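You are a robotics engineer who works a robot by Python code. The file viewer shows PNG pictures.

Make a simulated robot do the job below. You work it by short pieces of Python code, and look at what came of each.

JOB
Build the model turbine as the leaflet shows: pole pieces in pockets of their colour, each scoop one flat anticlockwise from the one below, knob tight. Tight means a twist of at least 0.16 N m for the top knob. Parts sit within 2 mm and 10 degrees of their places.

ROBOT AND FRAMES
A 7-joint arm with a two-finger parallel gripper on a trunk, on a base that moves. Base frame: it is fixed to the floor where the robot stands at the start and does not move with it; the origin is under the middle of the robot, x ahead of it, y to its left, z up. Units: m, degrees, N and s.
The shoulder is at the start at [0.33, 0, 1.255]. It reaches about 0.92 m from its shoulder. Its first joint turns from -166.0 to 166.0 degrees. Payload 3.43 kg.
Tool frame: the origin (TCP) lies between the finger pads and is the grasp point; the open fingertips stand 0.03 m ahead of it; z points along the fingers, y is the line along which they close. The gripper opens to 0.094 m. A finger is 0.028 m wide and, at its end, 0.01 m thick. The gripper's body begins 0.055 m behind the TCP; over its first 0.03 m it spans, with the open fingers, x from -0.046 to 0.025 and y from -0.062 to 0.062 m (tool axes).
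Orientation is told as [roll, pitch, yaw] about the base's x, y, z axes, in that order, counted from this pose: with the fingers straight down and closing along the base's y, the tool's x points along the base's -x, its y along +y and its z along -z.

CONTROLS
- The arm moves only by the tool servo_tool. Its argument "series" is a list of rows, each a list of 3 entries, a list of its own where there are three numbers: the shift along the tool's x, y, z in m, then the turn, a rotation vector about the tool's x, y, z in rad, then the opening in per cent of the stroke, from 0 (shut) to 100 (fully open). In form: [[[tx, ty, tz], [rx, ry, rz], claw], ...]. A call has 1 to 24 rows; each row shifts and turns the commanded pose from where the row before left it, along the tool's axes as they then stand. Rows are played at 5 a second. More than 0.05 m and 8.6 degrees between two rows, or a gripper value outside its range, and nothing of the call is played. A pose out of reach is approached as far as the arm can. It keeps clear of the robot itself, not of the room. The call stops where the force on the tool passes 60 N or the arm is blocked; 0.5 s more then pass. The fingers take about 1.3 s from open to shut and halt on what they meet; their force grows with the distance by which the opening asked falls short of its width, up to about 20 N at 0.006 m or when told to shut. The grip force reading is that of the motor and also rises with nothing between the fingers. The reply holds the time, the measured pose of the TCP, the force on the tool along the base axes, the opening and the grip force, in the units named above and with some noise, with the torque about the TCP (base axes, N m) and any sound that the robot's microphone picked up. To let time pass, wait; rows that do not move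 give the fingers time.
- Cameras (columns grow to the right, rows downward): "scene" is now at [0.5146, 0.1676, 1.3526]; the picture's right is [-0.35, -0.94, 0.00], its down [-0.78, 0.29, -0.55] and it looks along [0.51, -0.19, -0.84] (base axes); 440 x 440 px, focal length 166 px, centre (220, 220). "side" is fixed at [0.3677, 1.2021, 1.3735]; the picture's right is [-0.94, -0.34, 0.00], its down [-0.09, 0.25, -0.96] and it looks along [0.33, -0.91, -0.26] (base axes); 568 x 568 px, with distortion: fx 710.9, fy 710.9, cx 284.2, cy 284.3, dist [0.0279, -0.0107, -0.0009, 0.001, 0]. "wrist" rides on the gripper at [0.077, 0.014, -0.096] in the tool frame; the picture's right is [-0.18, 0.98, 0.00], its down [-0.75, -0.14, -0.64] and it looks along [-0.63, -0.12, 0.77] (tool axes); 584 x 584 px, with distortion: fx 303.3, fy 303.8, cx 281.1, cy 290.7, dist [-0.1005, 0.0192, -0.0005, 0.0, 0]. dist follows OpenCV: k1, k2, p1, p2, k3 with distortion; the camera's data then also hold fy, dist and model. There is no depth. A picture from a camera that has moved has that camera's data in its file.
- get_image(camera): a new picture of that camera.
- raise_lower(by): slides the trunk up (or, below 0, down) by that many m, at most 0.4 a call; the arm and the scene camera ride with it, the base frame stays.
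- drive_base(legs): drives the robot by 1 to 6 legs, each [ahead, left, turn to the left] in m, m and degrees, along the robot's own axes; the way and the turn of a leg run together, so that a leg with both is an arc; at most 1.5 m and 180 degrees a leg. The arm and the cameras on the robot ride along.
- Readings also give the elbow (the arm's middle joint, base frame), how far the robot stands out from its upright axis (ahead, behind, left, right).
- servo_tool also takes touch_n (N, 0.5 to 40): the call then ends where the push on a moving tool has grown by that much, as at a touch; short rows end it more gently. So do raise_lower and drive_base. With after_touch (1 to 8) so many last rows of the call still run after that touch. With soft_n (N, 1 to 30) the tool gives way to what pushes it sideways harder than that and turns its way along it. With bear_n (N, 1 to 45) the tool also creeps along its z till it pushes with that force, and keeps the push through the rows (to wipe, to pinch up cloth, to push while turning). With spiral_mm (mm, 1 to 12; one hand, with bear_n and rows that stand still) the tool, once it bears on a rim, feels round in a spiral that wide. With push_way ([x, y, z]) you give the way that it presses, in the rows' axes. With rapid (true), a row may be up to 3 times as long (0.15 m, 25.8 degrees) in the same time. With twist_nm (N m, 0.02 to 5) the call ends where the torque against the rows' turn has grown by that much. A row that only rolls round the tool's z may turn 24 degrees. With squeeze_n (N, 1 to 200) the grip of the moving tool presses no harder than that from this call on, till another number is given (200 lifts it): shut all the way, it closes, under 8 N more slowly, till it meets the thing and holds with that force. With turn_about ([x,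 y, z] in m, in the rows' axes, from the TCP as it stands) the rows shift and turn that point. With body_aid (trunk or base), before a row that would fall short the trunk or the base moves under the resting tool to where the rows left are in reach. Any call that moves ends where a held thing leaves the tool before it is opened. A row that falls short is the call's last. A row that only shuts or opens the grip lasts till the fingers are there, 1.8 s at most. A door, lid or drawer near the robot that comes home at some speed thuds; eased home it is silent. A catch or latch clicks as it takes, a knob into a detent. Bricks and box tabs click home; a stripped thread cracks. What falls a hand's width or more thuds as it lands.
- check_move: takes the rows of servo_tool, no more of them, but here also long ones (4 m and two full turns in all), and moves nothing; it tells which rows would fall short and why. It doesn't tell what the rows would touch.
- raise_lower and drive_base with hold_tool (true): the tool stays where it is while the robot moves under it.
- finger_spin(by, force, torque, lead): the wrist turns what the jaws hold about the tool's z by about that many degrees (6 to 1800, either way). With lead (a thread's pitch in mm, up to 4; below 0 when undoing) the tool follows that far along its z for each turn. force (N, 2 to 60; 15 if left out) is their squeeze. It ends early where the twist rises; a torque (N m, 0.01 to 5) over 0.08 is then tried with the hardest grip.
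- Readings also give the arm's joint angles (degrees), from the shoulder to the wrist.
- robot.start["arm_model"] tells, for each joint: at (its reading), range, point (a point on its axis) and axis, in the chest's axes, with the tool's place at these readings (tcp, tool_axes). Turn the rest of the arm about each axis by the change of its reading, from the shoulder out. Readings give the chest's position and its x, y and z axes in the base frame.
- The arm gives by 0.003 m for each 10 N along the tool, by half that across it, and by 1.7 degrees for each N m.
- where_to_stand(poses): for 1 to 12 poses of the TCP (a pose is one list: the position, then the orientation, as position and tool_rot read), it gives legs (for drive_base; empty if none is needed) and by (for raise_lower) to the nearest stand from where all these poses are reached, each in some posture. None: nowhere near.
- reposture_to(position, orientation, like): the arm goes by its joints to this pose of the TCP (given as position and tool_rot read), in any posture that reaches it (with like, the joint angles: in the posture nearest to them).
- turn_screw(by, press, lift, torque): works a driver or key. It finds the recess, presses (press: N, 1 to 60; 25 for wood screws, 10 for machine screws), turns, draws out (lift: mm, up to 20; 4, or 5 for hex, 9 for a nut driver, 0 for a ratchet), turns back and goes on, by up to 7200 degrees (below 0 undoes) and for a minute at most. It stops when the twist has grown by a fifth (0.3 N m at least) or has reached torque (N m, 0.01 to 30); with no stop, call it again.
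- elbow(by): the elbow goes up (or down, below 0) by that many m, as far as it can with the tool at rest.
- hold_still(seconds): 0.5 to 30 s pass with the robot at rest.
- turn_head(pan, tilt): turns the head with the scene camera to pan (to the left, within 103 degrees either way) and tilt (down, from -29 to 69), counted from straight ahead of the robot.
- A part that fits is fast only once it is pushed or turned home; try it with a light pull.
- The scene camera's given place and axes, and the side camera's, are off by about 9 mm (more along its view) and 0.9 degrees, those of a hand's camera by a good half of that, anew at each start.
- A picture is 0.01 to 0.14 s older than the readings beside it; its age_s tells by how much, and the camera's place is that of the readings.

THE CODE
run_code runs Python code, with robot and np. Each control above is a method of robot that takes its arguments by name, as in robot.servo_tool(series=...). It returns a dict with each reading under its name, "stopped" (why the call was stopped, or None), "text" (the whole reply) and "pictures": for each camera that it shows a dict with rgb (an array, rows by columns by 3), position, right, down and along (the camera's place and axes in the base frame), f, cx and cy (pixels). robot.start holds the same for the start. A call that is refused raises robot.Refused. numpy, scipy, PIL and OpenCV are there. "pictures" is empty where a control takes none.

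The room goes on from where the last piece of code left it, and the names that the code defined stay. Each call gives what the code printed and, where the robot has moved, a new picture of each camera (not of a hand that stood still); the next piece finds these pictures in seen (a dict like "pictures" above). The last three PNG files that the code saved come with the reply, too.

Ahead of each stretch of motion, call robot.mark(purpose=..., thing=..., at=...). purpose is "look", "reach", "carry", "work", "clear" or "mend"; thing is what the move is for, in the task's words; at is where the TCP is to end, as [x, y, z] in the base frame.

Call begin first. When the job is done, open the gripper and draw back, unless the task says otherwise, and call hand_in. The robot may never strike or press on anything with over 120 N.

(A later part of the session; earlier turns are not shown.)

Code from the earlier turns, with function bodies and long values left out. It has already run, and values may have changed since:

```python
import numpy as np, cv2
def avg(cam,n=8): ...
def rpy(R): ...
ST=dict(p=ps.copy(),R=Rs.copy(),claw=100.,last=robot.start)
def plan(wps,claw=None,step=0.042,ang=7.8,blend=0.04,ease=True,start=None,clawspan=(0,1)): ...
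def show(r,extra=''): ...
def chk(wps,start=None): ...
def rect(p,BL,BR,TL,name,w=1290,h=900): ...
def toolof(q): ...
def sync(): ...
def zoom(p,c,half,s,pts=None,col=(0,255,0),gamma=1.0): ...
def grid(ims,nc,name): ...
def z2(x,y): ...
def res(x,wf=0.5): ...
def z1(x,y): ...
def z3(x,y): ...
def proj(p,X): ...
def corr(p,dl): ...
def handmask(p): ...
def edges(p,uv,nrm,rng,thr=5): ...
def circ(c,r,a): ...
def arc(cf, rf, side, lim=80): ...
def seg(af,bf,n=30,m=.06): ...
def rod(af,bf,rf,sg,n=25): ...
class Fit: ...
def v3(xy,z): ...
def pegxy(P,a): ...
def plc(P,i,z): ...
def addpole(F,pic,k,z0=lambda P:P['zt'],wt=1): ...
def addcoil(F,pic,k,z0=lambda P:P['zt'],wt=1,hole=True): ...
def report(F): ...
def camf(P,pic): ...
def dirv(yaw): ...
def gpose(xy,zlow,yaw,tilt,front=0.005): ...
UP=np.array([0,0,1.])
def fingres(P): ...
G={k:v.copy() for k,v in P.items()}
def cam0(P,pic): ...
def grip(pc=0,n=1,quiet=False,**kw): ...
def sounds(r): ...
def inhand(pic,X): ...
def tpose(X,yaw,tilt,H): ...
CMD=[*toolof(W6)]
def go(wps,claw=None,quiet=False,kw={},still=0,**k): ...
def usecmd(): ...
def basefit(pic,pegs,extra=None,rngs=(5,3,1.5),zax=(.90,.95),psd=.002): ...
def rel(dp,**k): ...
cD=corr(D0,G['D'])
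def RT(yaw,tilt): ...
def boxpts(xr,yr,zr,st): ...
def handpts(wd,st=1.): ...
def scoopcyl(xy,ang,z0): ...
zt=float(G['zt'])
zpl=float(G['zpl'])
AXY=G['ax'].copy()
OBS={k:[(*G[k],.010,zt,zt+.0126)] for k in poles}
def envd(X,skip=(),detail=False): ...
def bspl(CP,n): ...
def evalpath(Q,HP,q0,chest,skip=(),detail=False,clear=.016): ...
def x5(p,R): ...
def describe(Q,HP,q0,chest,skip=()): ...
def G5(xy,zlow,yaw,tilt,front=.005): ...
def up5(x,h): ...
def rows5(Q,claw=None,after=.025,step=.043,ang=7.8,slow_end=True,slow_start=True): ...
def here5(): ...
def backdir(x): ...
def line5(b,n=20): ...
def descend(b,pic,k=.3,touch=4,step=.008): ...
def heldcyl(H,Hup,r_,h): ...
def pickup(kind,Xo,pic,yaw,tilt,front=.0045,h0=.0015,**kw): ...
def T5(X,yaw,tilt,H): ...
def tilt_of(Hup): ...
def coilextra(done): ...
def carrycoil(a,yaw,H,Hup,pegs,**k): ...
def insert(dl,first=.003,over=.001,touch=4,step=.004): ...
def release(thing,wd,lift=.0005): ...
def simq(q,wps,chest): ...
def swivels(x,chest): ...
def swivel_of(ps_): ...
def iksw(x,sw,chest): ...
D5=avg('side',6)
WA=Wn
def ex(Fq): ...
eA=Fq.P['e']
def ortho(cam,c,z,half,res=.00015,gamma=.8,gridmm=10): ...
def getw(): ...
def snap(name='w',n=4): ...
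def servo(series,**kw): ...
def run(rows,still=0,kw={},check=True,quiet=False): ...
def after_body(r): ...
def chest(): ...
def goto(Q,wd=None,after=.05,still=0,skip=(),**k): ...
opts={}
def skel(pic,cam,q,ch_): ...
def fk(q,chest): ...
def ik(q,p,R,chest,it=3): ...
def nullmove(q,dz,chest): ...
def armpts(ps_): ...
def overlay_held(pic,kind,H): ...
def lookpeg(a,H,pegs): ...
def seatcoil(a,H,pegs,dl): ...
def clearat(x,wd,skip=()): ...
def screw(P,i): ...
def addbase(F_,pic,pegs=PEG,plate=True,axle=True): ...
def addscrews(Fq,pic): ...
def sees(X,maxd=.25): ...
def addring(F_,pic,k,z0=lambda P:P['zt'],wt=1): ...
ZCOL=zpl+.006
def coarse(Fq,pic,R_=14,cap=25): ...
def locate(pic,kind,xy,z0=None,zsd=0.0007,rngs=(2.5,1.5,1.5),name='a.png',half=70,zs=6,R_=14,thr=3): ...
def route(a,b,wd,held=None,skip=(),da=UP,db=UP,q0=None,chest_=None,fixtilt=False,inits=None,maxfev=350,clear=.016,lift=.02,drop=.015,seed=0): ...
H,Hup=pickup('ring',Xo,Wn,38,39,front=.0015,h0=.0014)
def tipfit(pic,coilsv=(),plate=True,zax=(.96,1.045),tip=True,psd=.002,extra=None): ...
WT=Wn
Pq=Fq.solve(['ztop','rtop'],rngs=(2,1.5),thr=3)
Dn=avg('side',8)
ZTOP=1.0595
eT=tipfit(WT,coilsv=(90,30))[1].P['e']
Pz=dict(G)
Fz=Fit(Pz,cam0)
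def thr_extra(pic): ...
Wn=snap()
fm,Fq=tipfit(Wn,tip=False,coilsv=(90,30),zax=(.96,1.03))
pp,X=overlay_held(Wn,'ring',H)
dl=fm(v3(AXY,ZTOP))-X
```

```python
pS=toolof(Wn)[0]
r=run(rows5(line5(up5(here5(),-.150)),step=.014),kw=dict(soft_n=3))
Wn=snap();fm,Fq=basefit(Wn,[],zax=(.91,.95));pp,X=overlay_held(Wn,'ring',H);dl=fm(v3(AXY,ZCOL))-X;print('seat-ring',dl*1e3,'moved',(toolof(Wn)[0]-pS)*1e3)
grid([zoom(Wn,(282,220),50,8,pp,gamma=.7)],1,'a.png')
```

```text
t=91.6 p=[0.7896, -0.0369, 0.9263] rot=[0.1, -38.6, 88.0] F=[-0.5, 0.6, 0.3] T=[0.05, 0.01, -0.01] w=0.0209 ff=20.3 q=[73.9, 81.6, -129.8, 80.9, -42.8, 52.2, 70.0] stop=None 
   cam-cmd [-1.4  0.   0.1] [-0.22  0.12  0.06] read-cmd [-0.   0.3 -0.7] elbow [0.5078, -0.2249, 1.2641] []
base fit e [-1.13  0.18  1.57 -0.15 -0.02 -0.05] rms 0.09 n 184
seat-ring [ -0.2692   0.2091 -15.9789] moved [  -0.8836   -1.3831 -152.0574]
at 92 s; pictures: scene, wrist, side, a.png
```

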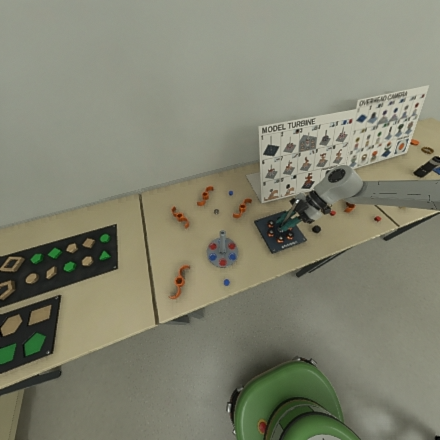

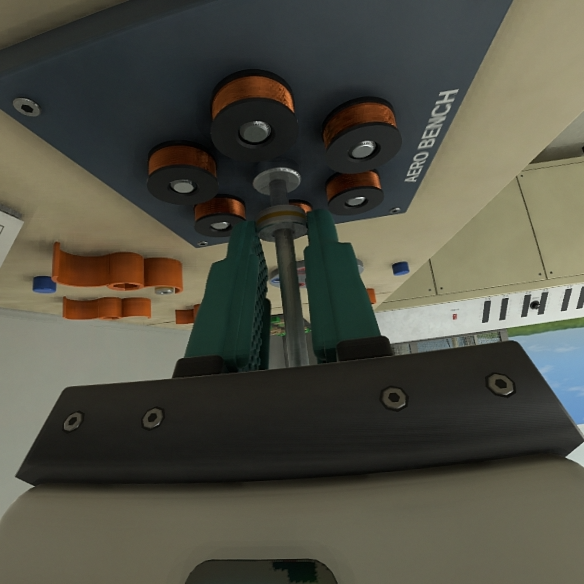

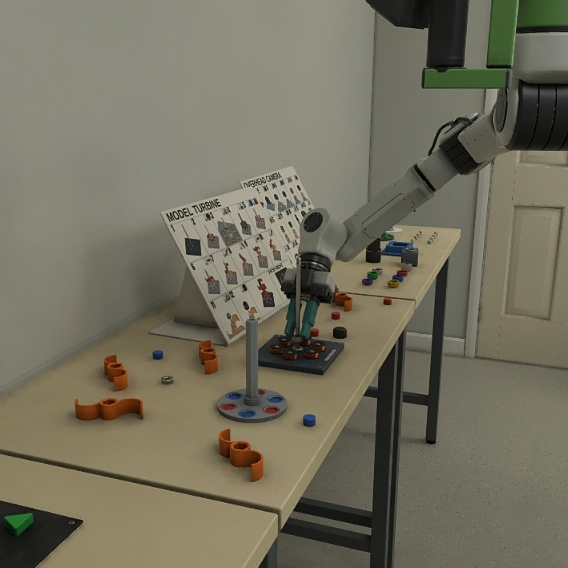

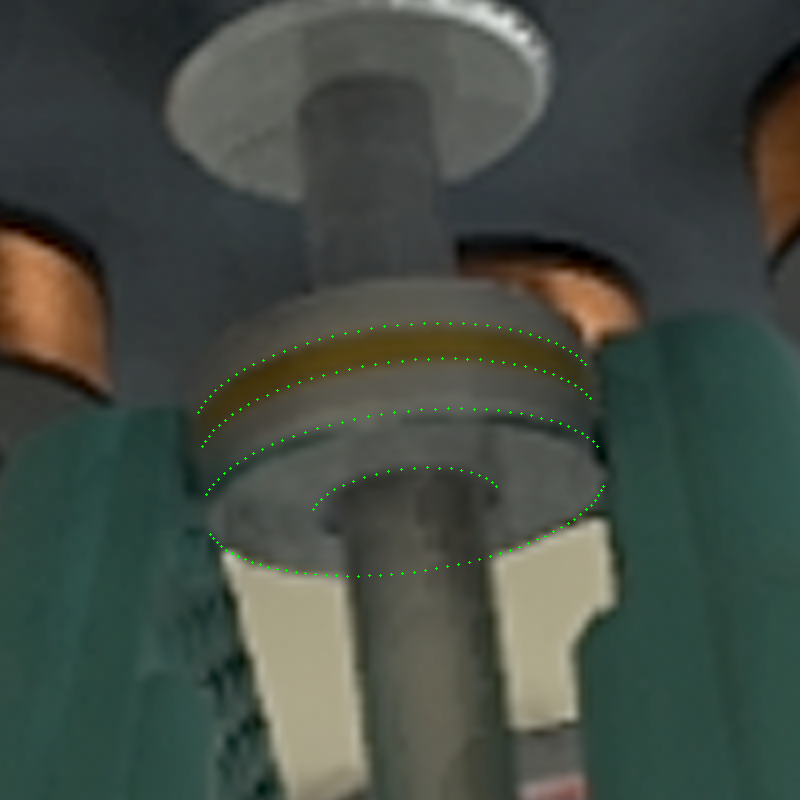

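```python
r=insert(np.array([0,0,dl[2]]),first=.004,over=.001,touch=5,step=.005)
Wn=snap();fm,Fq=basefit(Wn,[],zax=(.91,.95));pp,X=overlay_held(Wn,'ring',H);dl=fm(v3(AXY,ZCOL))-X;print('seat-ring',dl*1e3)
assert dl[2]>-.002
r=release('bearing ring',.027,0);OBS['ring1']=[(*AXY,.011,ZCOL,ZCOL+.0085)]
Wr=snap()
def rotc(P,z): return v3(P['ro'],P['roz']+z)
def pocket(P,i,z=None):
    t=P['ra']+np.radians(60*i);return v3(P['ro']+P['Rk']*np.array([np.cos(t),np.sin(t)]),P['roz']+(P['hd'] if z is None else z))
def hexv(P,i,z):
    t=P['ra']+P['hph']+np.radians(60*i);return v3(P['ro']+P['Rh']*np.array([np.cos(t),np.sin(t)]),P['roz']+z)
def addrotor(F_,pic,pockets=range(6),disc=True,tube=True,top=False,zr=(.03,.145),wp=1):
    cam=F_.camf(F_.P,pic)
    for i in pockets: F_.add(pic,arc(lambda P,i=i:pocket(P,i),lambda P:P['rko'],'all'),wp,f'k{i}')
    if disc:
        F_.add(pic,arc(lambda P:rotc(P,P['hd']-.0003),lambda P:P['rd'],'far',80),1,'disc');F_.add(pic,arc(lambda P:rotc(P,.0003),lambda P:P['rd'],'near',75),.5,'disc')
    if tube:
        c=rotc(F_.P,0)[:2];v=c-cam['position'][:2];az=[np.arctan2(np.cross(v,hexv(F_.P,i,0)[:2]-cam['position'][:2]),np.dot(v,hexv(F_.P,i,0)[:2]-cam['position'][:2])) for i in range(6)]
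        sil=[int(np.argmin(az)),int(np.argmax(az))]
        for i in range(6):
            front=np.dot(hexv(F_.P,i,0)[:2]-c,v)<0
            if i in sil or front: F_.add(pic,seg(lambda P,i=i:hexv(P,i,zr[0]),lambda P,i=i:hexv(P,i,zr[1]),30,0),1 if i in sil else .5,'tube')
    if top: F_.add(pic,arc(lambda P:rotc(P,P['ht']),lambda P:P['rb'],'near',85),1,'bore')
G.update(ro=np.array([.7838,.2148]),roz=np.array(zt),ra=np.radians(-19.2),Rk=np.array(.041),hd=np.array(.008),rko=np.array(.0145),rd=np.array(.058),Rh=np.array(.0105),hph=np.array(0.),ht=np.array(.151),rb=np.array(.005))
D5['name']='D5'
for hp_ in(0,30):
    Pq=dict(G);Pq.update(eA=eA,eT=eT,hph=np.radians(hp_));Fq=Fit(Pq,lambda P,pic:corr(pic,P['w']+(P['eA'] if pic is WA else P['eT'])) if pic['name'][0]=='w' else corr(pic,P['D']))
    addrotor(Fq,WA,pockets=[0,1,3,4,5],top=True);addrotor(Fq,D5,pockets=[0,1,2,3,4],zr=(.04,.1))
    Fq.solve(['ro','ra','Rk','hd','rko','rd'],rngs=(3,2));Pq=Fq.solve(['ro','ra','Rk','hd','rko','rd','Rh','hph','ht','rb'],rngs=(3,2,1.5))
    print(hp_,Fq.rms,Fq.n,Pq['ro'],np.degrees([Pq['ra'],Pq['hph']]),{k:round(float(Pq[k])*1e3,2) for k in('Rk','hd','rko','rd','Rh','ht','rb')})
    grid([zoom(WA,(490,90),92,5,Fq.pts(WA)),zoom(D5,(252,370),65,7,Fq.pts(D5))],2,'b.png' if hp_ else 'a.png');opts[hp_]=Pq
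grid([zoom(Wr,(282,220),50,8,gamma=.6)],1,'c.png')
```

```text
t=92.8 p=[0.7892, -0.0366, 0.9105] rot=[0.2, -38.6, 87.9] F=[0.3, 1.0, 0.1] T=[0.01, 0.01, -0.01] w=0.0209 ff=19.4 q=[73.4, 79.8, -130.5, 78.8, -42.9, 52.0, 68.7] stop=None 
   cam-cmd [-1.2  0.7 -0.4] [-0.06  0.14 -0.05] read-cmd [-0.4  0.6  0.5] elbow [0.5122, -0.2198, 1.2531] []
base fit e [-1.06  1.22 -1.54 -0.03  0.01 -0.21] rms 0.10 n 164
seat-ring [-0.0545  2.446   0.0737]
t=93.6 p=[0.7894, -0.0367, 0.9101] rot=[0.2, -38.6, 88.0] F=[0.3, 0.0, -0.5] T=[0.02, 0.01, 0.02] w=0.0267 ff=0.1 q=[73.3, 79.8, -130.5, 78.7, -42.9, 52.0, 68.7] stop=None 
   cam-cmd [-1.   0.6 -0.8] [-0.08  0.14 -0.05] read-cmd [-0.2  0.5  0.1] elbow [0.5122, -0.2198, 1.2531] ['mean force: [-0.26, 0.16, 0.35]']
0 0.15955363366846947 849 [0.7837 0.2151] [-19.2155  -1.0843] {'Rk': 41.0, 'hd': 7.81, 'rko': 14.42, 'rd': 57.81, 'Rh': 10.34, 'ht': 151.62, 'rb': 4.41}
30 0.17030340763801868 771 [0.7838 0.2151] [-19.2519  21.5226] {'Rk': 41.02, 'hd': 7.77, 'rko': 14.42, 'rd': 57.84, 'Rh': 10.52, 'ht': 151.7, 'rb': 4.57}
at 94 s; pictures: scene, wrist, side, a.png, b.png, c.png
```

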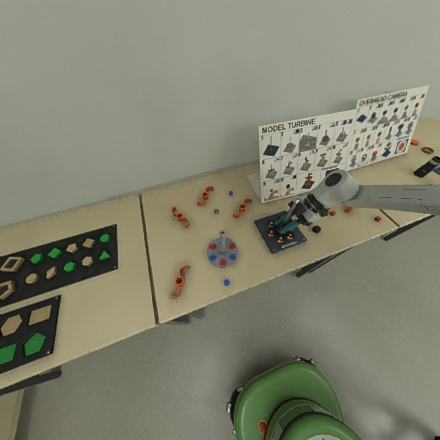

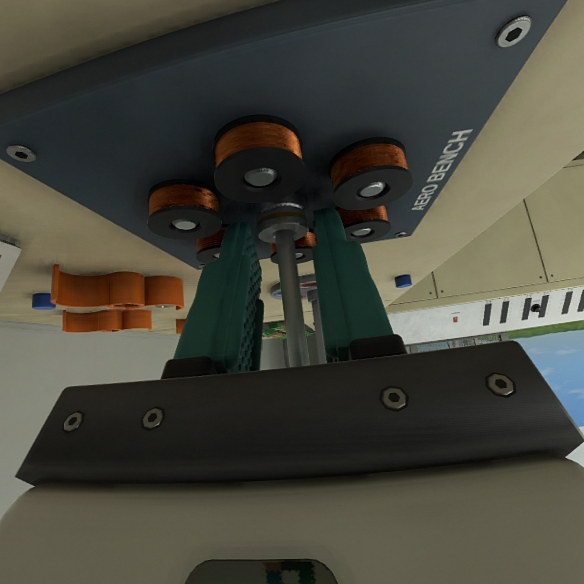

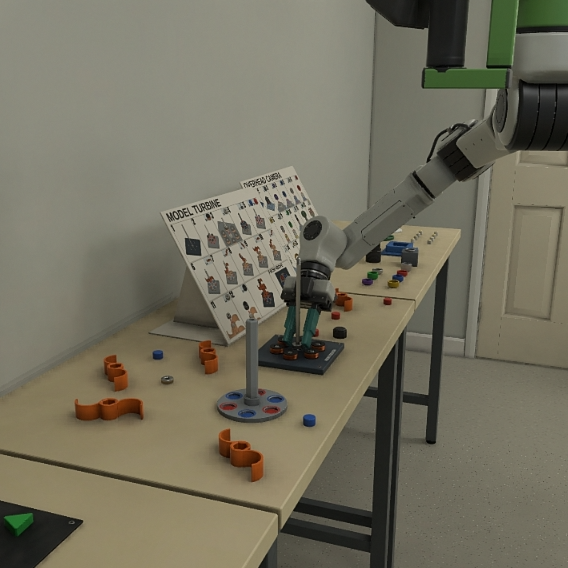

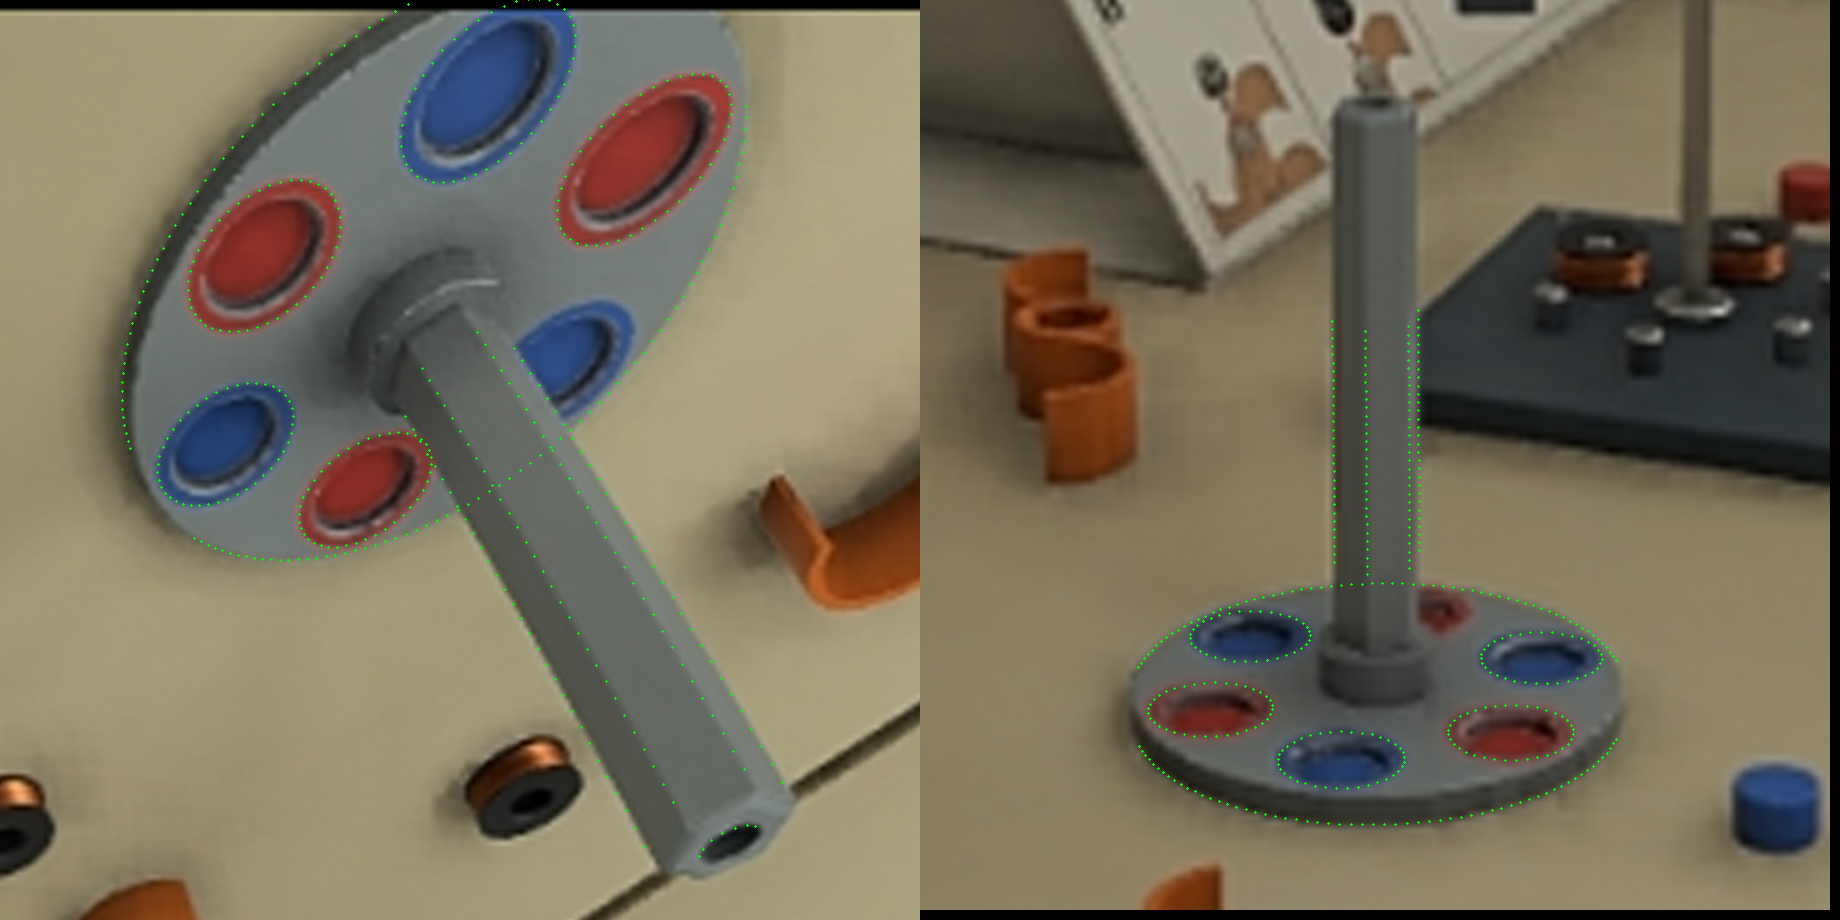

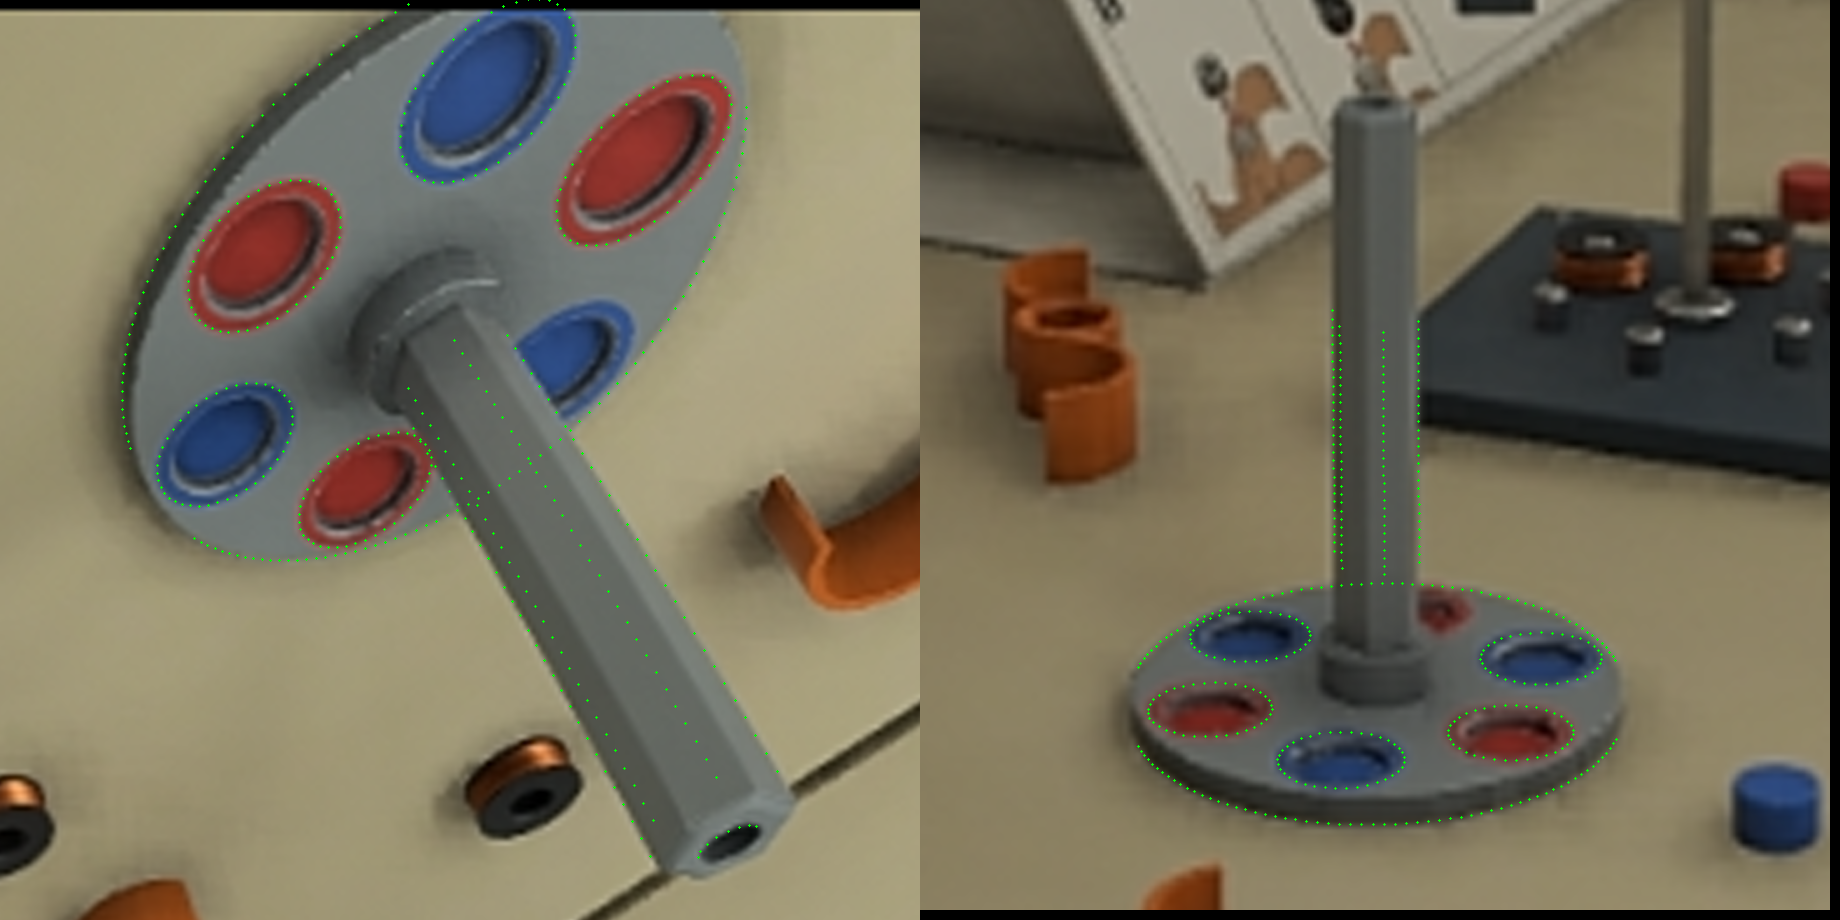

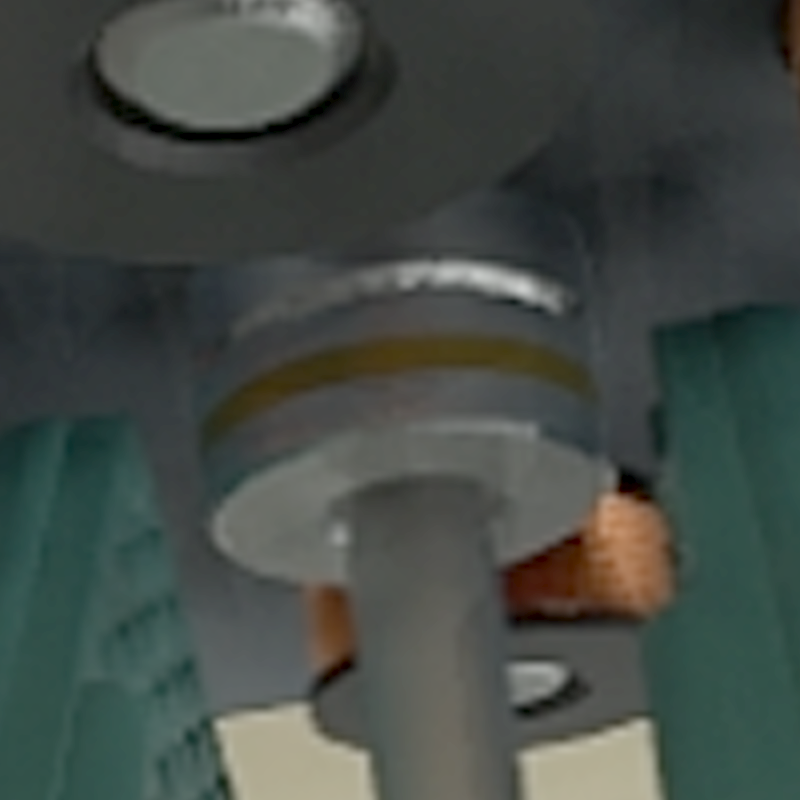

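```python
for k in('ro','ra','Rk','hd','rko','rd','Rh','ht','rb'): G[k]=opts[0][k]
G['hph']=np.array(0.);G['Rh']=np.array(.01037)
OBS['rotor']=[(*G['ro'],.0105,zt,zt+.152),(*G['ro'],.058,zt,zt+.008),(*G['ro'],.013,zt,zt+.02)]
bR=np.r_[G['ro'],zt+.152-.008,40.8,0]
preR=up5(bR,.05)
a=here5();bk=-dirv(a[3])*.8+UP*.6
res_={}
for seed in(0,1):
    Q,qe=route(a,preR,.03,da=bk,lift=.035,maxfev=500,seed=seed,inits=[(0,0),(-1,0),(-2,0),(-3,0),(-2,2),(0,3),(0,5),(-2,4)],clear=.02);res_[seed]=(Q,qe)
    o=evalpath(Q[::12],handpts(.03,2),ST['last']['joint angles'],chest(),detail=True);print(np.array([k[6] for k in o]).round().astype(int).tolist())
```

```text
cost 2.820 ctrl [[0.786, -0.083, 0.943, 88.0, 38.908], [0.775, 0.091, 1.172, 100.0, 7.916], [0.956, 0.075, 1.04, 100.0, 4.132], [0.784, 0.215, 1.084, 40.8, 0.0]]
 len 0.49 hand: all 1mm c330, mid 5mm axle, end 13mm rotor; arm 116mm axle; limit -18 (j7); ikerr 0.4; end q [  15.  126. -151.  110.  -52.   30.  190.] elbow [0.69 0.05 1.53]
[[73, 80, -130, 78, -43, 52, 68], [74, 87, -129, 85, -44, 52, 73], [70, 99, -128, 96, -48, 48, 85], [62, 111, -127, 103, -50, 47, 97], [53, 117, -128, 101, -51, 48, 103], [45, 116, -130, 95, -52, 50, 107], [39, 115, -134, 91, -53, 49, 115], [34, 117, -138, 93, -53, 45, 132], [27, 122, -142, 101, -52, 39, 158], [20, 126, -147, 108, -52, 34, 180]]
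cost 2.223 ctrl [[0.786, -0.082, 0.943, 88.0, 38.908], [0.719, -0.089, 0.943, 75.136, 41.908], [1.114, -0.045, 1.036, 100.0, -12.0], [0.784, 0.215, 1.11, 40.8, 0.0]]
 len 0.61 hand: all -0mm c330, mid 10mm axle, end 13mm rotor; arm 108mm leaflet; limit -19 (j7); ikerr 0.1; end q [  16.  125. -150.  110.  -53.   31.  191.] elbow [0.69 0.05 1.53]
[[73, 80, -130, 78, -43, 52, 68], [76, 82, -129, 79, -42, 55, 68], [79, 84, -129, 81, -42, 53, 70], [76, 87, -130, 82, -43, 51, 75], [67, 92, -130, 78, -44, 50, 81], [53, 96, -133, 69, -46, 53, 88], [41, 101, -137, 63, -48, 55, 98], [33, 108, -141, 71, -50, 55, 119], [29, 118, -142, 89, -50, 49, 149], [23, 125, -144, 105, -51, 39, 177]]
at 94 s; pictures: none, as the robot has not moved
```

```python
def routeV(a,b,vias,wd,da=UP,db=UP,held=None,skip=(),q0=None,maxfev=400,clear=.02,lift=.03,drop=.02,fixtilt=False,goal=None,seed=0,n=34):
    a=np.array(a,float);b=np.array(b,float);q0=ST['last']['joint angles'] if q0 is None else q0;ch_=chest()
    HP=handpts(wd,1.6);HPf=handpts(wd,.8)
    if held is not None: HP=np.vstack([HP,held]);HPf=np.vstack([HPf,held])
    sc=np.array([.02,.02,.02,8,0 if fixtilt else 4])
    def cps(V):
        V=V.copy();V[:,4]=np.clip(V[:,4],-5,47);return [a,a+np.r_[np.array(da)*lift,0,0],*V,b+np.r_[np.array(db)*drop,0,0],b]
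    def cost(V):
        Q=bspl(cps(V),n);dq=np.diff(Q,axis=0);Ln=np.sqrt((dq[:,:3]**2).sum(1)+(np.radians(dq[:,3:])**2).sum(1)*.15**2).sum()
        return Ln+.6*np.sqrt((np.diff(Q[:,:3],2,axis=0)**2).sum())+.7*evalpath(Q,HP,q0,ch_,skip,clear=clear)+.001*np.abs(dq[:,3:]).sum()
    Vs=[np.array(v,float) for v in vias];cs=[cost(v) for v in Vs];print(np.round(cs,2));V=Vs[int(np.argmin(cs))];c=min(cs);rs=np.random.RandomState(seed);sg=.7
    for i in range(maxfev):
        VV=V+sg*sc*rs.randn(*V.shape)*(rs.rand(*V.shape)<.4);cc=cost(VV)
        if cc<c: V,c=VV,cc;sg=min(sg*1.4,1.5)
        else: sg=max(sg*.94,.08)
    print('cost %.3f'%c,'vias',np.round(cps(V),3)[2:-2].tolist());qe=describe(bspl(cps(V),60),HPf,q0,ch_,skip)
    return bspl(cps(V),150),qe
def qtrace(Q,q0=None,n=10):
    o=evalpath(Q[::2],handpts(.03,3),ST['last']['joint angles'] if q0 is None else q0,chest(),detail=True);print(np.array([k[6] for k in o])[np.linspace(0,len(o)-1,n).astype(int)].round().astype(int).tolist())
vias=[[[.77,-.11,z1,y1,39],[.72,-.04,z2,y2,t2],[.75,.1,z3,y3,t3]] for z1 in(.97,1.03) for y1 in(30,55) for z2 in(1.02,1.09) for y2 in(0,20) for t2 in(25,38) for z3,y3,t3 in((1.08,20,10),)]
vias+=[[[.78,-.10,1.03,y1,39],[.80,-.06,1.13,y2,t2],[.80,.1,1.12,25,10]] for y1 in(20,45) for y2 in(0,20) for t2 in(25,38)]
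Q,qe=routeV(a,preR,vias,.028,da=bk,lift=.04,maxfev=600);qtrace(Q)
```

```text
[21.77 19.22 19.78 18.08 22.   19.48 19.19 17.87 21.13 18.93 18.82 17.71
 21.06 19.15 17.98 17.45 21.65 19.2  19.49 17.96 21.89 19.49 18.89 17.77
 20.97 18.89 18.56 17.6  20.89 19.14 17.71 17.36 19.48 18.74 14.53 14.85
 16.94 17.52 12.62 13.82]
cost 2.251 vias [[0.8, -0.074, 0.934, 93.577, 33.25], [0.813, -0.08, 0.94, 80.122, 19.218], [1.041, 0.027, 1.021, 151.259, 25.617]]
 len 0.51 hand: all 1mm c330, mid 10mm axle, end 13mm rotor; arm 77mm leaflet; limit -17 (j7); ikerr 0.3; end q [  15.  126. -152.  110.  -50.   29.  189.] elbow [0.69 0.05 1.53]
[[73, 80, -130, 78, -43, 52, 68], [74, 82, -130, 77, -42, 55, 67], [72, 84, -130, 77, -44, 55, 68], [70, 87, -131, 79, -46, 51, 73], [67, 90, -132, 78, -48, 50, 78], [56, 90, -130, 68, -47, 58, 70], [44, 90, -128, 55, -45, 69, 59], [42, 97, -128, 69, -47, 60, 79], [32, 117, -140, 99, -53, 36, 144], [15, 127, -152, 110, -50, 29, 188]]
at 94 s; pictures: none, as the robot has not moved
```

```python
qn=np.array(ST['last']['joint angles'])
for mid in([.76,-.09,1.0,10,39],[.76,-.09,1.0,0,30],[.75,-.09,1.02,0,20],[.74,-.08,1.03,20,20],[.75,-.09,1.02,-10,35]):
    Qa=bspl([a,a+np.r_[bk*.04,0,0],np.array([.775,-.11,.97,60,39]),np.array(mid)],60);print('mid',mid);qm=describe(Qa,handpts(.028),qn,chest());qtrace(Qa,n=5)
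    for dz in(0,-.1,-.18):
        q0=nullmove(qm,dz,chest()) if dz else qm
        Qb=bspl([np.array(mid),np.array([.72,-.02,1.08,mid[3],15]),np.array([.77,.15,1.10,30,5]),preR],60);print('  dz',dz,q0.round(),end='');describe(Qb,handpts(.03),q0,chest())
```

```text
mid [0.76, -0.09, 1.0, 10, 39]
 len 0.12 hand: all 0mm c330, mid 10mm axle, end 29mm axle; arm 116mm axle; limit -3 (j3); ikerr 0.3; end q [  80.  107. -150.  121.  -30.  -20.  127.] elbow [ 0.46 -0.24  1.42]
[[73, 80, -130, 78, -43, 52, 68], [77, 82, -130, 80, -42, 52, 71], [83, 85, -130, 87, -41, 43, 80], [89, 90, -133, 99, -41, 25, 98], [81, 106, -149, 119, -33, -17, 127]]
  dz 0 [  80.  107. -150.  121.  -30.  -20.  127.] len 0.34 hand: all 10mm axle, mid 10mm axle, end 13mm rotor; arm 225mm table; limit -36 (j3); ikerr 0.1; end q [  -7.  134. -183.  121.    8.   13.  136.] elbow [0.67 0.15 1.57]
  dz -0.1 [  96.   90. -134.  130.   15.  -31.   66.] len 0.34 hand: all 10mm axle, mid 10mm axle, end 13mm rotor; arm 220mm table; limit 1 (j2); ikerr 0.1; end q [  29.  117. -127.  131.   90.  -45.   52.] elbow [ 0.69 -0.02  1.49]
  dz -0.18 [ 104.   77. -125.  133.   30.  -43.   41.] len 0.34 hand: all 10mm axle, mid 10mm axle, end 13mm rotor; arm 230mm table; limit 2 (j4); ikerr 0.1; end q [  41.   95. -108.  130.   82.  -73.   49.] elbow [ 0.68 -0.1   1.36]
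mid [0.76, -0.09, 1.0, 0, 30]
 len 0.12 hand: all 0mm c330, mid 10mm axle, end 29mm axle; arm 116mm axle; limit -13 (j3); ikerr 0.1; end q [  65.  116. -160.  124.  -19.  -24.  139.] elbow [ 0.54 -0.2   1.47]
[[73, 80, -130, 78, -43, 52, 68], [77, 82, -130, 80, -42, 51, 71], [83, 85, -130, 88, -42, 42, 82], [86, 94, -136, 101, -43, 20, 105], [66, 115, -159, 122, -23, -22, 139]]
  dz 0 [  65.  116. -160.  124.  -19.  -24.  139.] len 0.34 hand: all 12mm axle, mid 12mm axle, end 13mm rotor; arm 254mm table; limit -34 (j3); ikerr 0.1; end q [  -6.  134. -181.  120.    4.   14.  140.] elbow [0.67 0.15 1.57]
  dz -0.1 [  86.   99. -137.  132.   21.  -38.   82.] len 0.34 hand: all 12mm axle, mid 12mm axle, end 13mm rotor; arm 243mm table; limit -2 (j2); ikerr 0.1; end q [  26.  120. -131.  131.   91.  -41.   51.] elbow [ 0.69 -0.01  1.51]
  dz -0.18 [  95.   85. -126.  134.   32.  -50.   61.] len 0.34 hand: all 12mm axle, mid 12mm axle, end 13mm rotor; arm 247mm table; limit 2 (j4); ikerr 0.1; end q [  39.  100. -112.  131.   83.  -67.   50.] elbow [ 0.69 -0.09  1.39]
mid [0.75, -0.09, 1.02, 0, 20]
 len 0.14 hand: all 0mm c330, mid 10mm axle, end 34mm axle; arm 116mm axle; limit -19 (j3); ikerr 0.1; end q [  57.  125. -166.  123.  -19.  -11.  149.] elbow [ 0.57 -0.15  1.52]
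[[73, 80, -130, 78, -43, 52, 68], [77, 82, -130, 81, -42, 51, 71], [82, 86, -131, 89, -42, 41, 83], [83, 98, -138, 103, -44, 19, 110], [58, 123, -165, 122, -23, -11, 149]]
  dz 0 [  57.  125. -166.  123.  -19.  -11.  149.] len 0.33 hand: all 13mm rotor, mid 19mm axle, end 13mm rotor; arm 295mm plate; limit -30 (j3); ikerr 0.1; end q [  -2.  133. -177.  118.   -9.   16.  152.] elbow [0.68 0.13 1.57]
  dz -0.1 [  82.  106. -134.  135.   43.  -39.   73.] len 0.33 hand: all 13mm rotor, mid 19mm axle, end 13mm rotor; arm 289mm table; limit 2 (j4); ikerr 0.1; end q [  31.  114. -124.  131.   89.  -49.   51.] elbow [ 0.69 -0.04  1.47]
  dz -0.18 [  91.   93. -122.  135.   50.  -54.   58.] len 0.33 hand: all 13mm rotor, mid 19mm axle, end 13mm rotor; arm 290mm plate; limit 2 (j4); ikerr 0.2; end q [  40.   98. -111.  131.   83.  -69.   50.] elbow [ 0.69 -0.09  1.38]
mid [0.74, -0.08, 1.03, 20, 20]
 len 0.15 hand: all 0mm c330, mid 10mm axle, end 37mm axle; arm 116mm axle; limit -11 (j3); ikerr 0.1; end q [  65.  123. -158.  120.  -34.   -1.  141.] elbow [ 0.53 -0.17  1.52]
[[73, 80, -130, 78, -43, 52, 68], [77, 82, -130, 81, -42, 51, 71], [82, 86, -130, 88, -42, 43, 81], [84, 97, -135, 101, -44, 25, 104], [66, 122, -156, 119, -36, 0, 140]]
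  dz 0 [  65.  123. -158.  120.  -34.   -1.  141.] len 0.31 hand: all 13mm rotor, mid 18mm axle, end 13mm rotor; arm 305mm plate; limit -26 (j3); ikerr 0.1; end q [   1.  132. -173.  116.  -18.   17.  160.] elbow [0.68 0.12 1.56]
  dz -0.1 [  85.  104. -122.  115.  -93.   35.  188.] len 0.31 hand: all 13mm rotor, mid 18mm axle, end 13mm rotor; arm 307mm leaflet; limit -39 (j7); ikerr 0.1; end q [  34.  105. -117.  107.  -83.   60.  206.] elbow [ 0.7  -0.06  1.42]
  dz -0.18 [  92.   91. -110.  115. -100.   52.  185.] len 0.31 hand: all 13mm rotor, mid 18mm axle, end 13mm rotor; arm 307mm leaflet; limit -39 (j7); ikerr 0.1; end q [  39.   93. -106.  107.  -92.   74.  207.] elbow [ 0.69 -0.09  1.35]
mid [0.75, -0.09, 1.02, -10, 35]
 len 0.14 hand: all 0mm c330, mid 10mm axle, end 34mm axle; arm 116mm axle; limit -11 (j3); ikerr 0.0; end q [  69.  116. -158.  131.  -12.  -37.  138.] elbow [ 0.52 -0.21  1.47]
[[73, 80, -130, 78, -43, 52, 68], [77, 82, -130, 81, -42, 51, 71], [83, 85, -130, 89, -41, 41, 82], [88, 94, -136, 104, -42, 17, 107], [70, 115, -158, 130, -16, -34, 138]]
  dz 0 [  69.  116. -158.  131.  -12.  -37.  138.] len 0.33 hand: all 13mm rotor, mid 14mm axle, end 13mm rotor; arm 261mm table; limit -38 (j3); ikerr 0.1; end q [ -10.  134. -185.  123.   19.   12.  127.] elbow [0.67 0.16 1.57]
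  dz -0.1 [  88.   99. -138.  136.   11.  -46.   97.] len 0.33 hand: all 13mm rotor, mid 14mm axle, end 13mm rotor; arm 249mm table; limit -4 (j2); ikerr 0.3; end q [  25.  122. -133.  131.   92.  -39.   51.] elbow [0.69 0.01 1.52]
  dz -0.18 [  96.   86. -129.  138.   20.  -55.   77.] len 0.33 hand: all 13mm rotor, mid 14mm axle, end 13mm rotor; arm 250mm table; limit 1 (j4); ikerr 0.2; end q [  38.  102. -113.  131.   84.  -64.   50.] elbow [ 0.69 -0.08  1.41]
at 94 s; pictures: none, as the robot has not moved
```

```python
best=[]
for xm in(.76,.79):
  for ym in(-.10,-.13):
    for zm in(.97,1.02):
      for yw in(0,10,20):
        for tl in(42,48):
            mid=np.array([xm,ym,zm,yw,tl]);Qa=bspl([a,a+np.r_[bk*.04,0,0],np.array([(.785+xm)/2,min(ym,-.11),(.95+zm)/2,55,(39+tl)/2+1]),mid],30)
            o=evalpath(Qa,handpts(.028,2),qn,chest(),detail=True);qm=o[-1][6];best.append((min(k[2] for k in o),qm[5],min(k[0][0] for k in o[10:]),mid,qm))
for b_ in sorted([b_ for b_ in best if b_[1]<-8],key=lambda t:-t[0])[:8]: print(round(b_[0]),round(b_[2]*1e3),b_[3],b_[4].round())
b_=sorted([b_ for b_ in best if b_[1]<-12 and b_[2]>.012],key=lambda t:-t[0])[0];mid=b_[3]
Qa=bspl([a,a+np.r_[bk*.04,0,0],np.array([(.785+mid[0])/2,min(mid[1],-.11),(.95+mid[2])/2,55,(39+mid[4])/2+1]),mid],80);qm=describe(Qa,handpts(.028),qn,chest())
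for dz in(-.12,-.18):
    q0=nullmove(qm,dz,chest());print(dz,q0.round())
    Qb,qe=route(mid,preR,.04,q0=q0,da=[-.3,0,.9],maxfev=300,clear=.022)
    hi=np.r_[AXY,ZTOP+.008+.144,30,0]
    Qc=bspl([bR,up5(bR,.1),np.r_[AXY+[0,.17],hi[2]+.03,36,0],up5(hi,.03),hi],40);qh=describe(Qc,handpts(.02),qe,chest(),skip=('rotor',))
    ql=describe(np.linspace(hi,up5(hi,-.18),20),handpts(.02),qh,chest(),skip=('rotor',))
```

```text
9 16 [ 0.79 -0.13  1.02 10.   48.  ] [  91.   97. -138.  114.  -32.  -12.  118.]
8 18 [ 0.76 -0.13  1.02 10.   48.  ] [  96.   97. -139.  117.  -34.  -12.  116.]
7 16 [ 0.79 -0.13  0.97 10.   48.  ] [  92.   89. -140.  108.  -34.  -12.  114.]
6 18 [ 0.76 -0.13  0.97 10.   48.  ] [  96.   89. -141.  112.  -35.  -12.  112.]
6 11 [ 0.79 -0.1   1.02 10.   48.  ] [  88.   99. -141.  118.  -32.  -18.  120.]
5 14 [ 0.76 -0.1   1.02 10.   48.  ] [  92.   99. -142.  121.  -34.  -19.  118.]
5 11 [ 0.79 -0.1   0.97 10.   48.  ] [  88.   91. -142.  112.  -33.  -18.  116.]
4 16 [ 0.79 -0.13  1.02 10.   42.  ] [  85.  104. -143.  114.  -31.  -11.  125.]
 len 0.15 hand: all -0mm c330, mid 8mm axle, end 54mm axle; arm 116mm axle; limit 9 (j3); ikerr 0.2; end q [  91.   97. -138.  114.  -32.  -12.  117.] elbow [ 0.39 -0.26  1.36]
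-0.12 [ 105.   77. -122.  126.   30.  -30.   39.]
cost 0.512 ctrl [[0.783, -0.13, 1.04, 10.0, 48.0], [0.849, -0.079, 1.12, 10.568, 31.31], [0.8, 0.085, 1.05, 27.441, 12.446], [0.784, 0.215, 1.071, 40.8, 0.0]]
 len 0.40 hand: all 15mm rotor, mid 21mm axle, end 15mm rotor; arm 224mm table; limit 11 (j4); ikerr 0.2; end q [  38.  101. -113.  131.   84.  -65.   50.] elbow [ 0.69 -0.08  1.4 ]
 len 0.40 hand: all 114mm table, mid 158mm table, end 266mm leaflet; arm 306mm table; limit 7 (j2); ikerr 0.3; end q [ 75. 114. -91. 127. 109. -75.  19.] elbow [ 0.5  -0.2   1.49]
 len 0.18 hand: all 6mm axle, mid 6mm axle, end 6mm axle; arm 293mm leaflet; limit 10 (j2); ikerr 0.1; end q [  70.   98. -115.  126.   82.  -65.   27.] elbow [ 0.54 -0.22  1.38]
-0.18 [ 109.   67. -115.  128.   39.  -41.   23.]
cost 0.515 ctrl [[0.783, -0.13, 1.042, 10.0, 48.0], [0.859, -0.095, 1.069, 9.658, 22.37], [0.82, 0.052, 1.064, 21.998, 21.883], [0.784, 0.215, 1.081, 40.8, 0.0]]
 len 0.40 hand: all 15mm rotor, mid 22mm axle, end 15mm rotor; arm 235mm table; limit 12 (j4); ikerr 0.2; end q [  43.   87. -103.  130.   79.  -82.   48.] elbow [ 0.68 -0.11  1.31]
 len 0.40 hand: all 114mm table, mid 158mm table, end 266mm leaflet; arm 306mm table; limit 14 (j4); ikerr 0.2; end q [ 75.  97. -81. 127. 101. -93.  23.] elbow [ 0.51 -0.23  1.39]
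 len 0.18 hand: all 6mm axle, mid 6mm axle, end 6mm axle; arm 293mm leaflet; limit 18 (j4); ikerr 0.1; end q [  75.   82. -104.  126.   76.  -83.   23.] elbow [ 0.51 -0.23  1.28]
at 94 s; pictures: none, as the robot has not moved
```

```python
Qa=bspl([a,up5(a,.025),up5(a,.04)+np.r_[-dirv(a[3])*.04,0,0],np.array([.79,-.125,.99,50,44.5]),mid],100);qm=describe(Qa,handpts(.027,.5),qn,chest())
HPx=handpts(.027,.4);print([(round(envd(np.c_[HPx[:,:3]@RT(x[3],x[4]).T+x[:3],HPx[:,3]],skip=('ring1',))*1e3)) for x in Qa[:60:4]])
robot.mark(purpose='reach',thing='rotor',at=bR[:3].tolist())
r=goto(Qa,.04,after=.09)
```

```text
len 0.15 hand: all 2mm c330, mid 8mm axle, end 54mm axle; arm 116mm axle; limit 9 (j3); ikerr 0.3; end q [  91.   97. -138.  114.  -32.  -12.  117.] elbow [ 0.39 -0.26  1.36]
[2, 4, 6, 9, 9, 9, 9, 8, 8, 8, 10, 13, 17, 21, 25]
 opened clearance 31 mm axle
t=96.7 p=[0.7903, -0.1288, 1.019] rot=[-0.1, -47.8, 10.0] F=[0.5, 0.5, -0.3] T=[0.04, 0.01, -0.04] w=0.0395 ff=0.1 q=[91.6, 97.3, -138.2, 114.3, -30.3, -12.5, 115.8] stop=None 
   cam-cmd [-0.4 -0.6  0.8] [-0.09  0.25 -0.07] read-cmd [-1.3 -0.4 -1. ] elbow [0.3979, -0.2518, 1.3597] []
at 97 s; pictures: scene, wrist, side
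```

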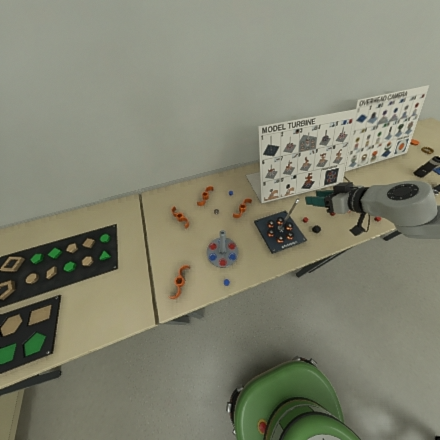

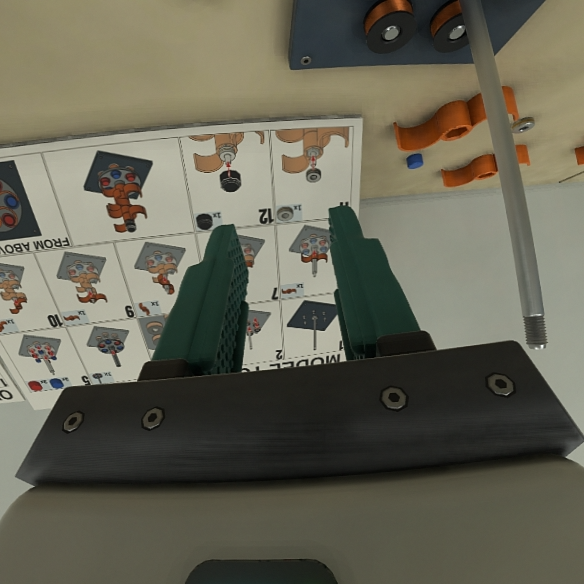

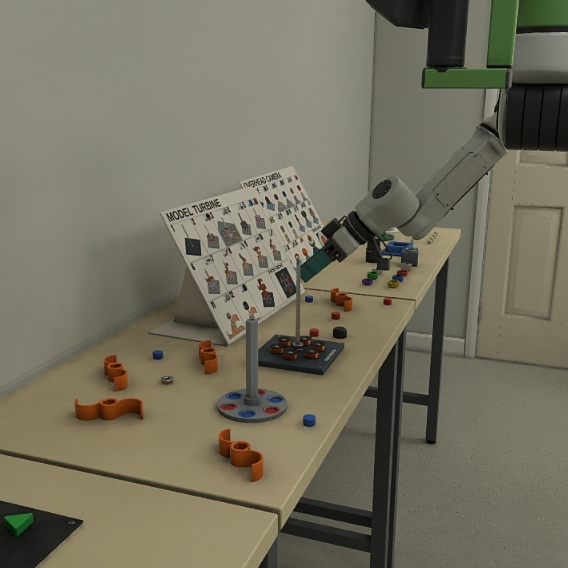

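```python
def elbow(dz):
    r=robot.elbow(by=dz);ST['last']=r;show(r);p,R=toolof(getw());print('   cam-cmd',np.round((p-CMD[0])*1e3,1),'elbow',r['elbow'],sounds(r));return r
r=elbow(-.16)
Q,qe=route(here5(),preR,.04,da=[0,0,1],maxfev=500,clear=.026)
```

```text
t=98.7 p=[0.7904, -0.1285, 1.0189] rot=[-0.1, -47.7, 10.2] F=[-0.5, -0.1, 0.4] T=[0.0, 0.01, 0.04] w=0.0395 ff=0.1 q=[107.9, 69.6, -116.7, 127.4, 37.8, -38.0, 26.8] stop=None 
   cam-cmd [-1.3 -1.6 -0.1] elbow [0.3096, -0.2188, 1.199] []
cost 0.523 ctrl [[0.79, -0.13, 1.048, 10.0, 48.0], [0.841, -0.062, 1.111, 14.044, 30.844], [0.818, -0.038, 1.071, 16.832, 31.179], [0.784, 0.215, 1.09, 40.8, 0.0]]
 len 0.40 hand: all 15mm rotor, mid 25mm axle, end 15mm rotor; arm 233mm table; limit 9 (j4); ikerr 0.3; end q [  42.   91. -106.  130.   80.  -77.   49.] elbow [ 0.68 -0.1   1.34]
at 99 s; pictures: scene, wrist, side
```

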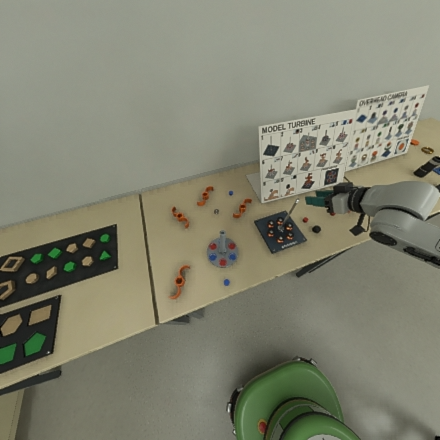

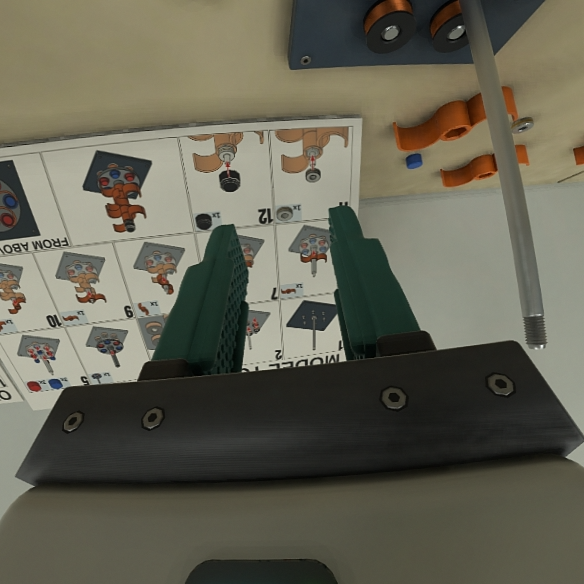

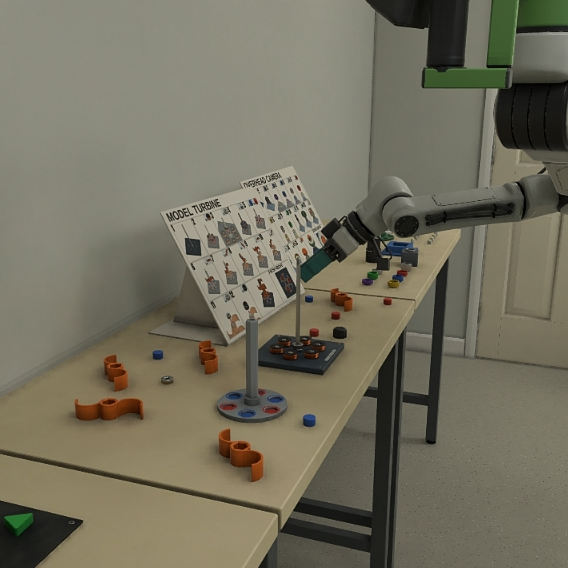

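```python
r=goto(Q)
def locrotor(pic,pockets=range(6),tube=True,zr=(.03,.14),free=('ro','roz','ra'),init={},name='a.png',half=130,zs=4,rngs=(4,2,1.5),disc=True,R_=0):
    P=dict(G);P.update(init);Fq=Fit(P,cam0);addrotor(Fq,pic,pockets,disc,tube,zr=zr);z0=float(P['roz'])
    Fq.extra=lambda P:np.atleast_1d((P['roz']-z0)/.002)
    P=Fq.solve(list(free),rngs=rngs,thr=3)
    print('rotor',P['ro'],P['roz'],'angle %.2f'%np.degrees(P['ra']),'rms %.2f n %d'%(Fq.rms,Fq.n))
    if name: grid([zoom(pic,proj(cam0(P,pic),rotc(P,.02)),half,zs,Fq.pts(pic),gamma=.8)],1,name)
    return P
Wn=snap();Pr=locrotor(Wn)
```

```text
t=101.4 p=[0.7861, 0.218, 1.0511] rot=[-0.2, 0.2, 40.6] F=[-0.9, -0.2, 0.2] T=[-0.02, 0.02, 0.02] w=0.0395 ff=0.2 q=[41.5, 91.3, -106.3, 130.5, 80.1, -77.0, 49.3] stop=None 
   cam-cmd [-0.9  0.6 -3.1] [-0.15 -0.1  -0.29] read-cmd [ 0.8  1.3 -3.5] elbow [0.683, -0.1011, 1.3369] []
rotor [0.7822 0.2133] 0.8600901331749844 angle -19.38 rms 0.13 n 598
at 101 s; pictures: scene, wrist, side, a.png
```

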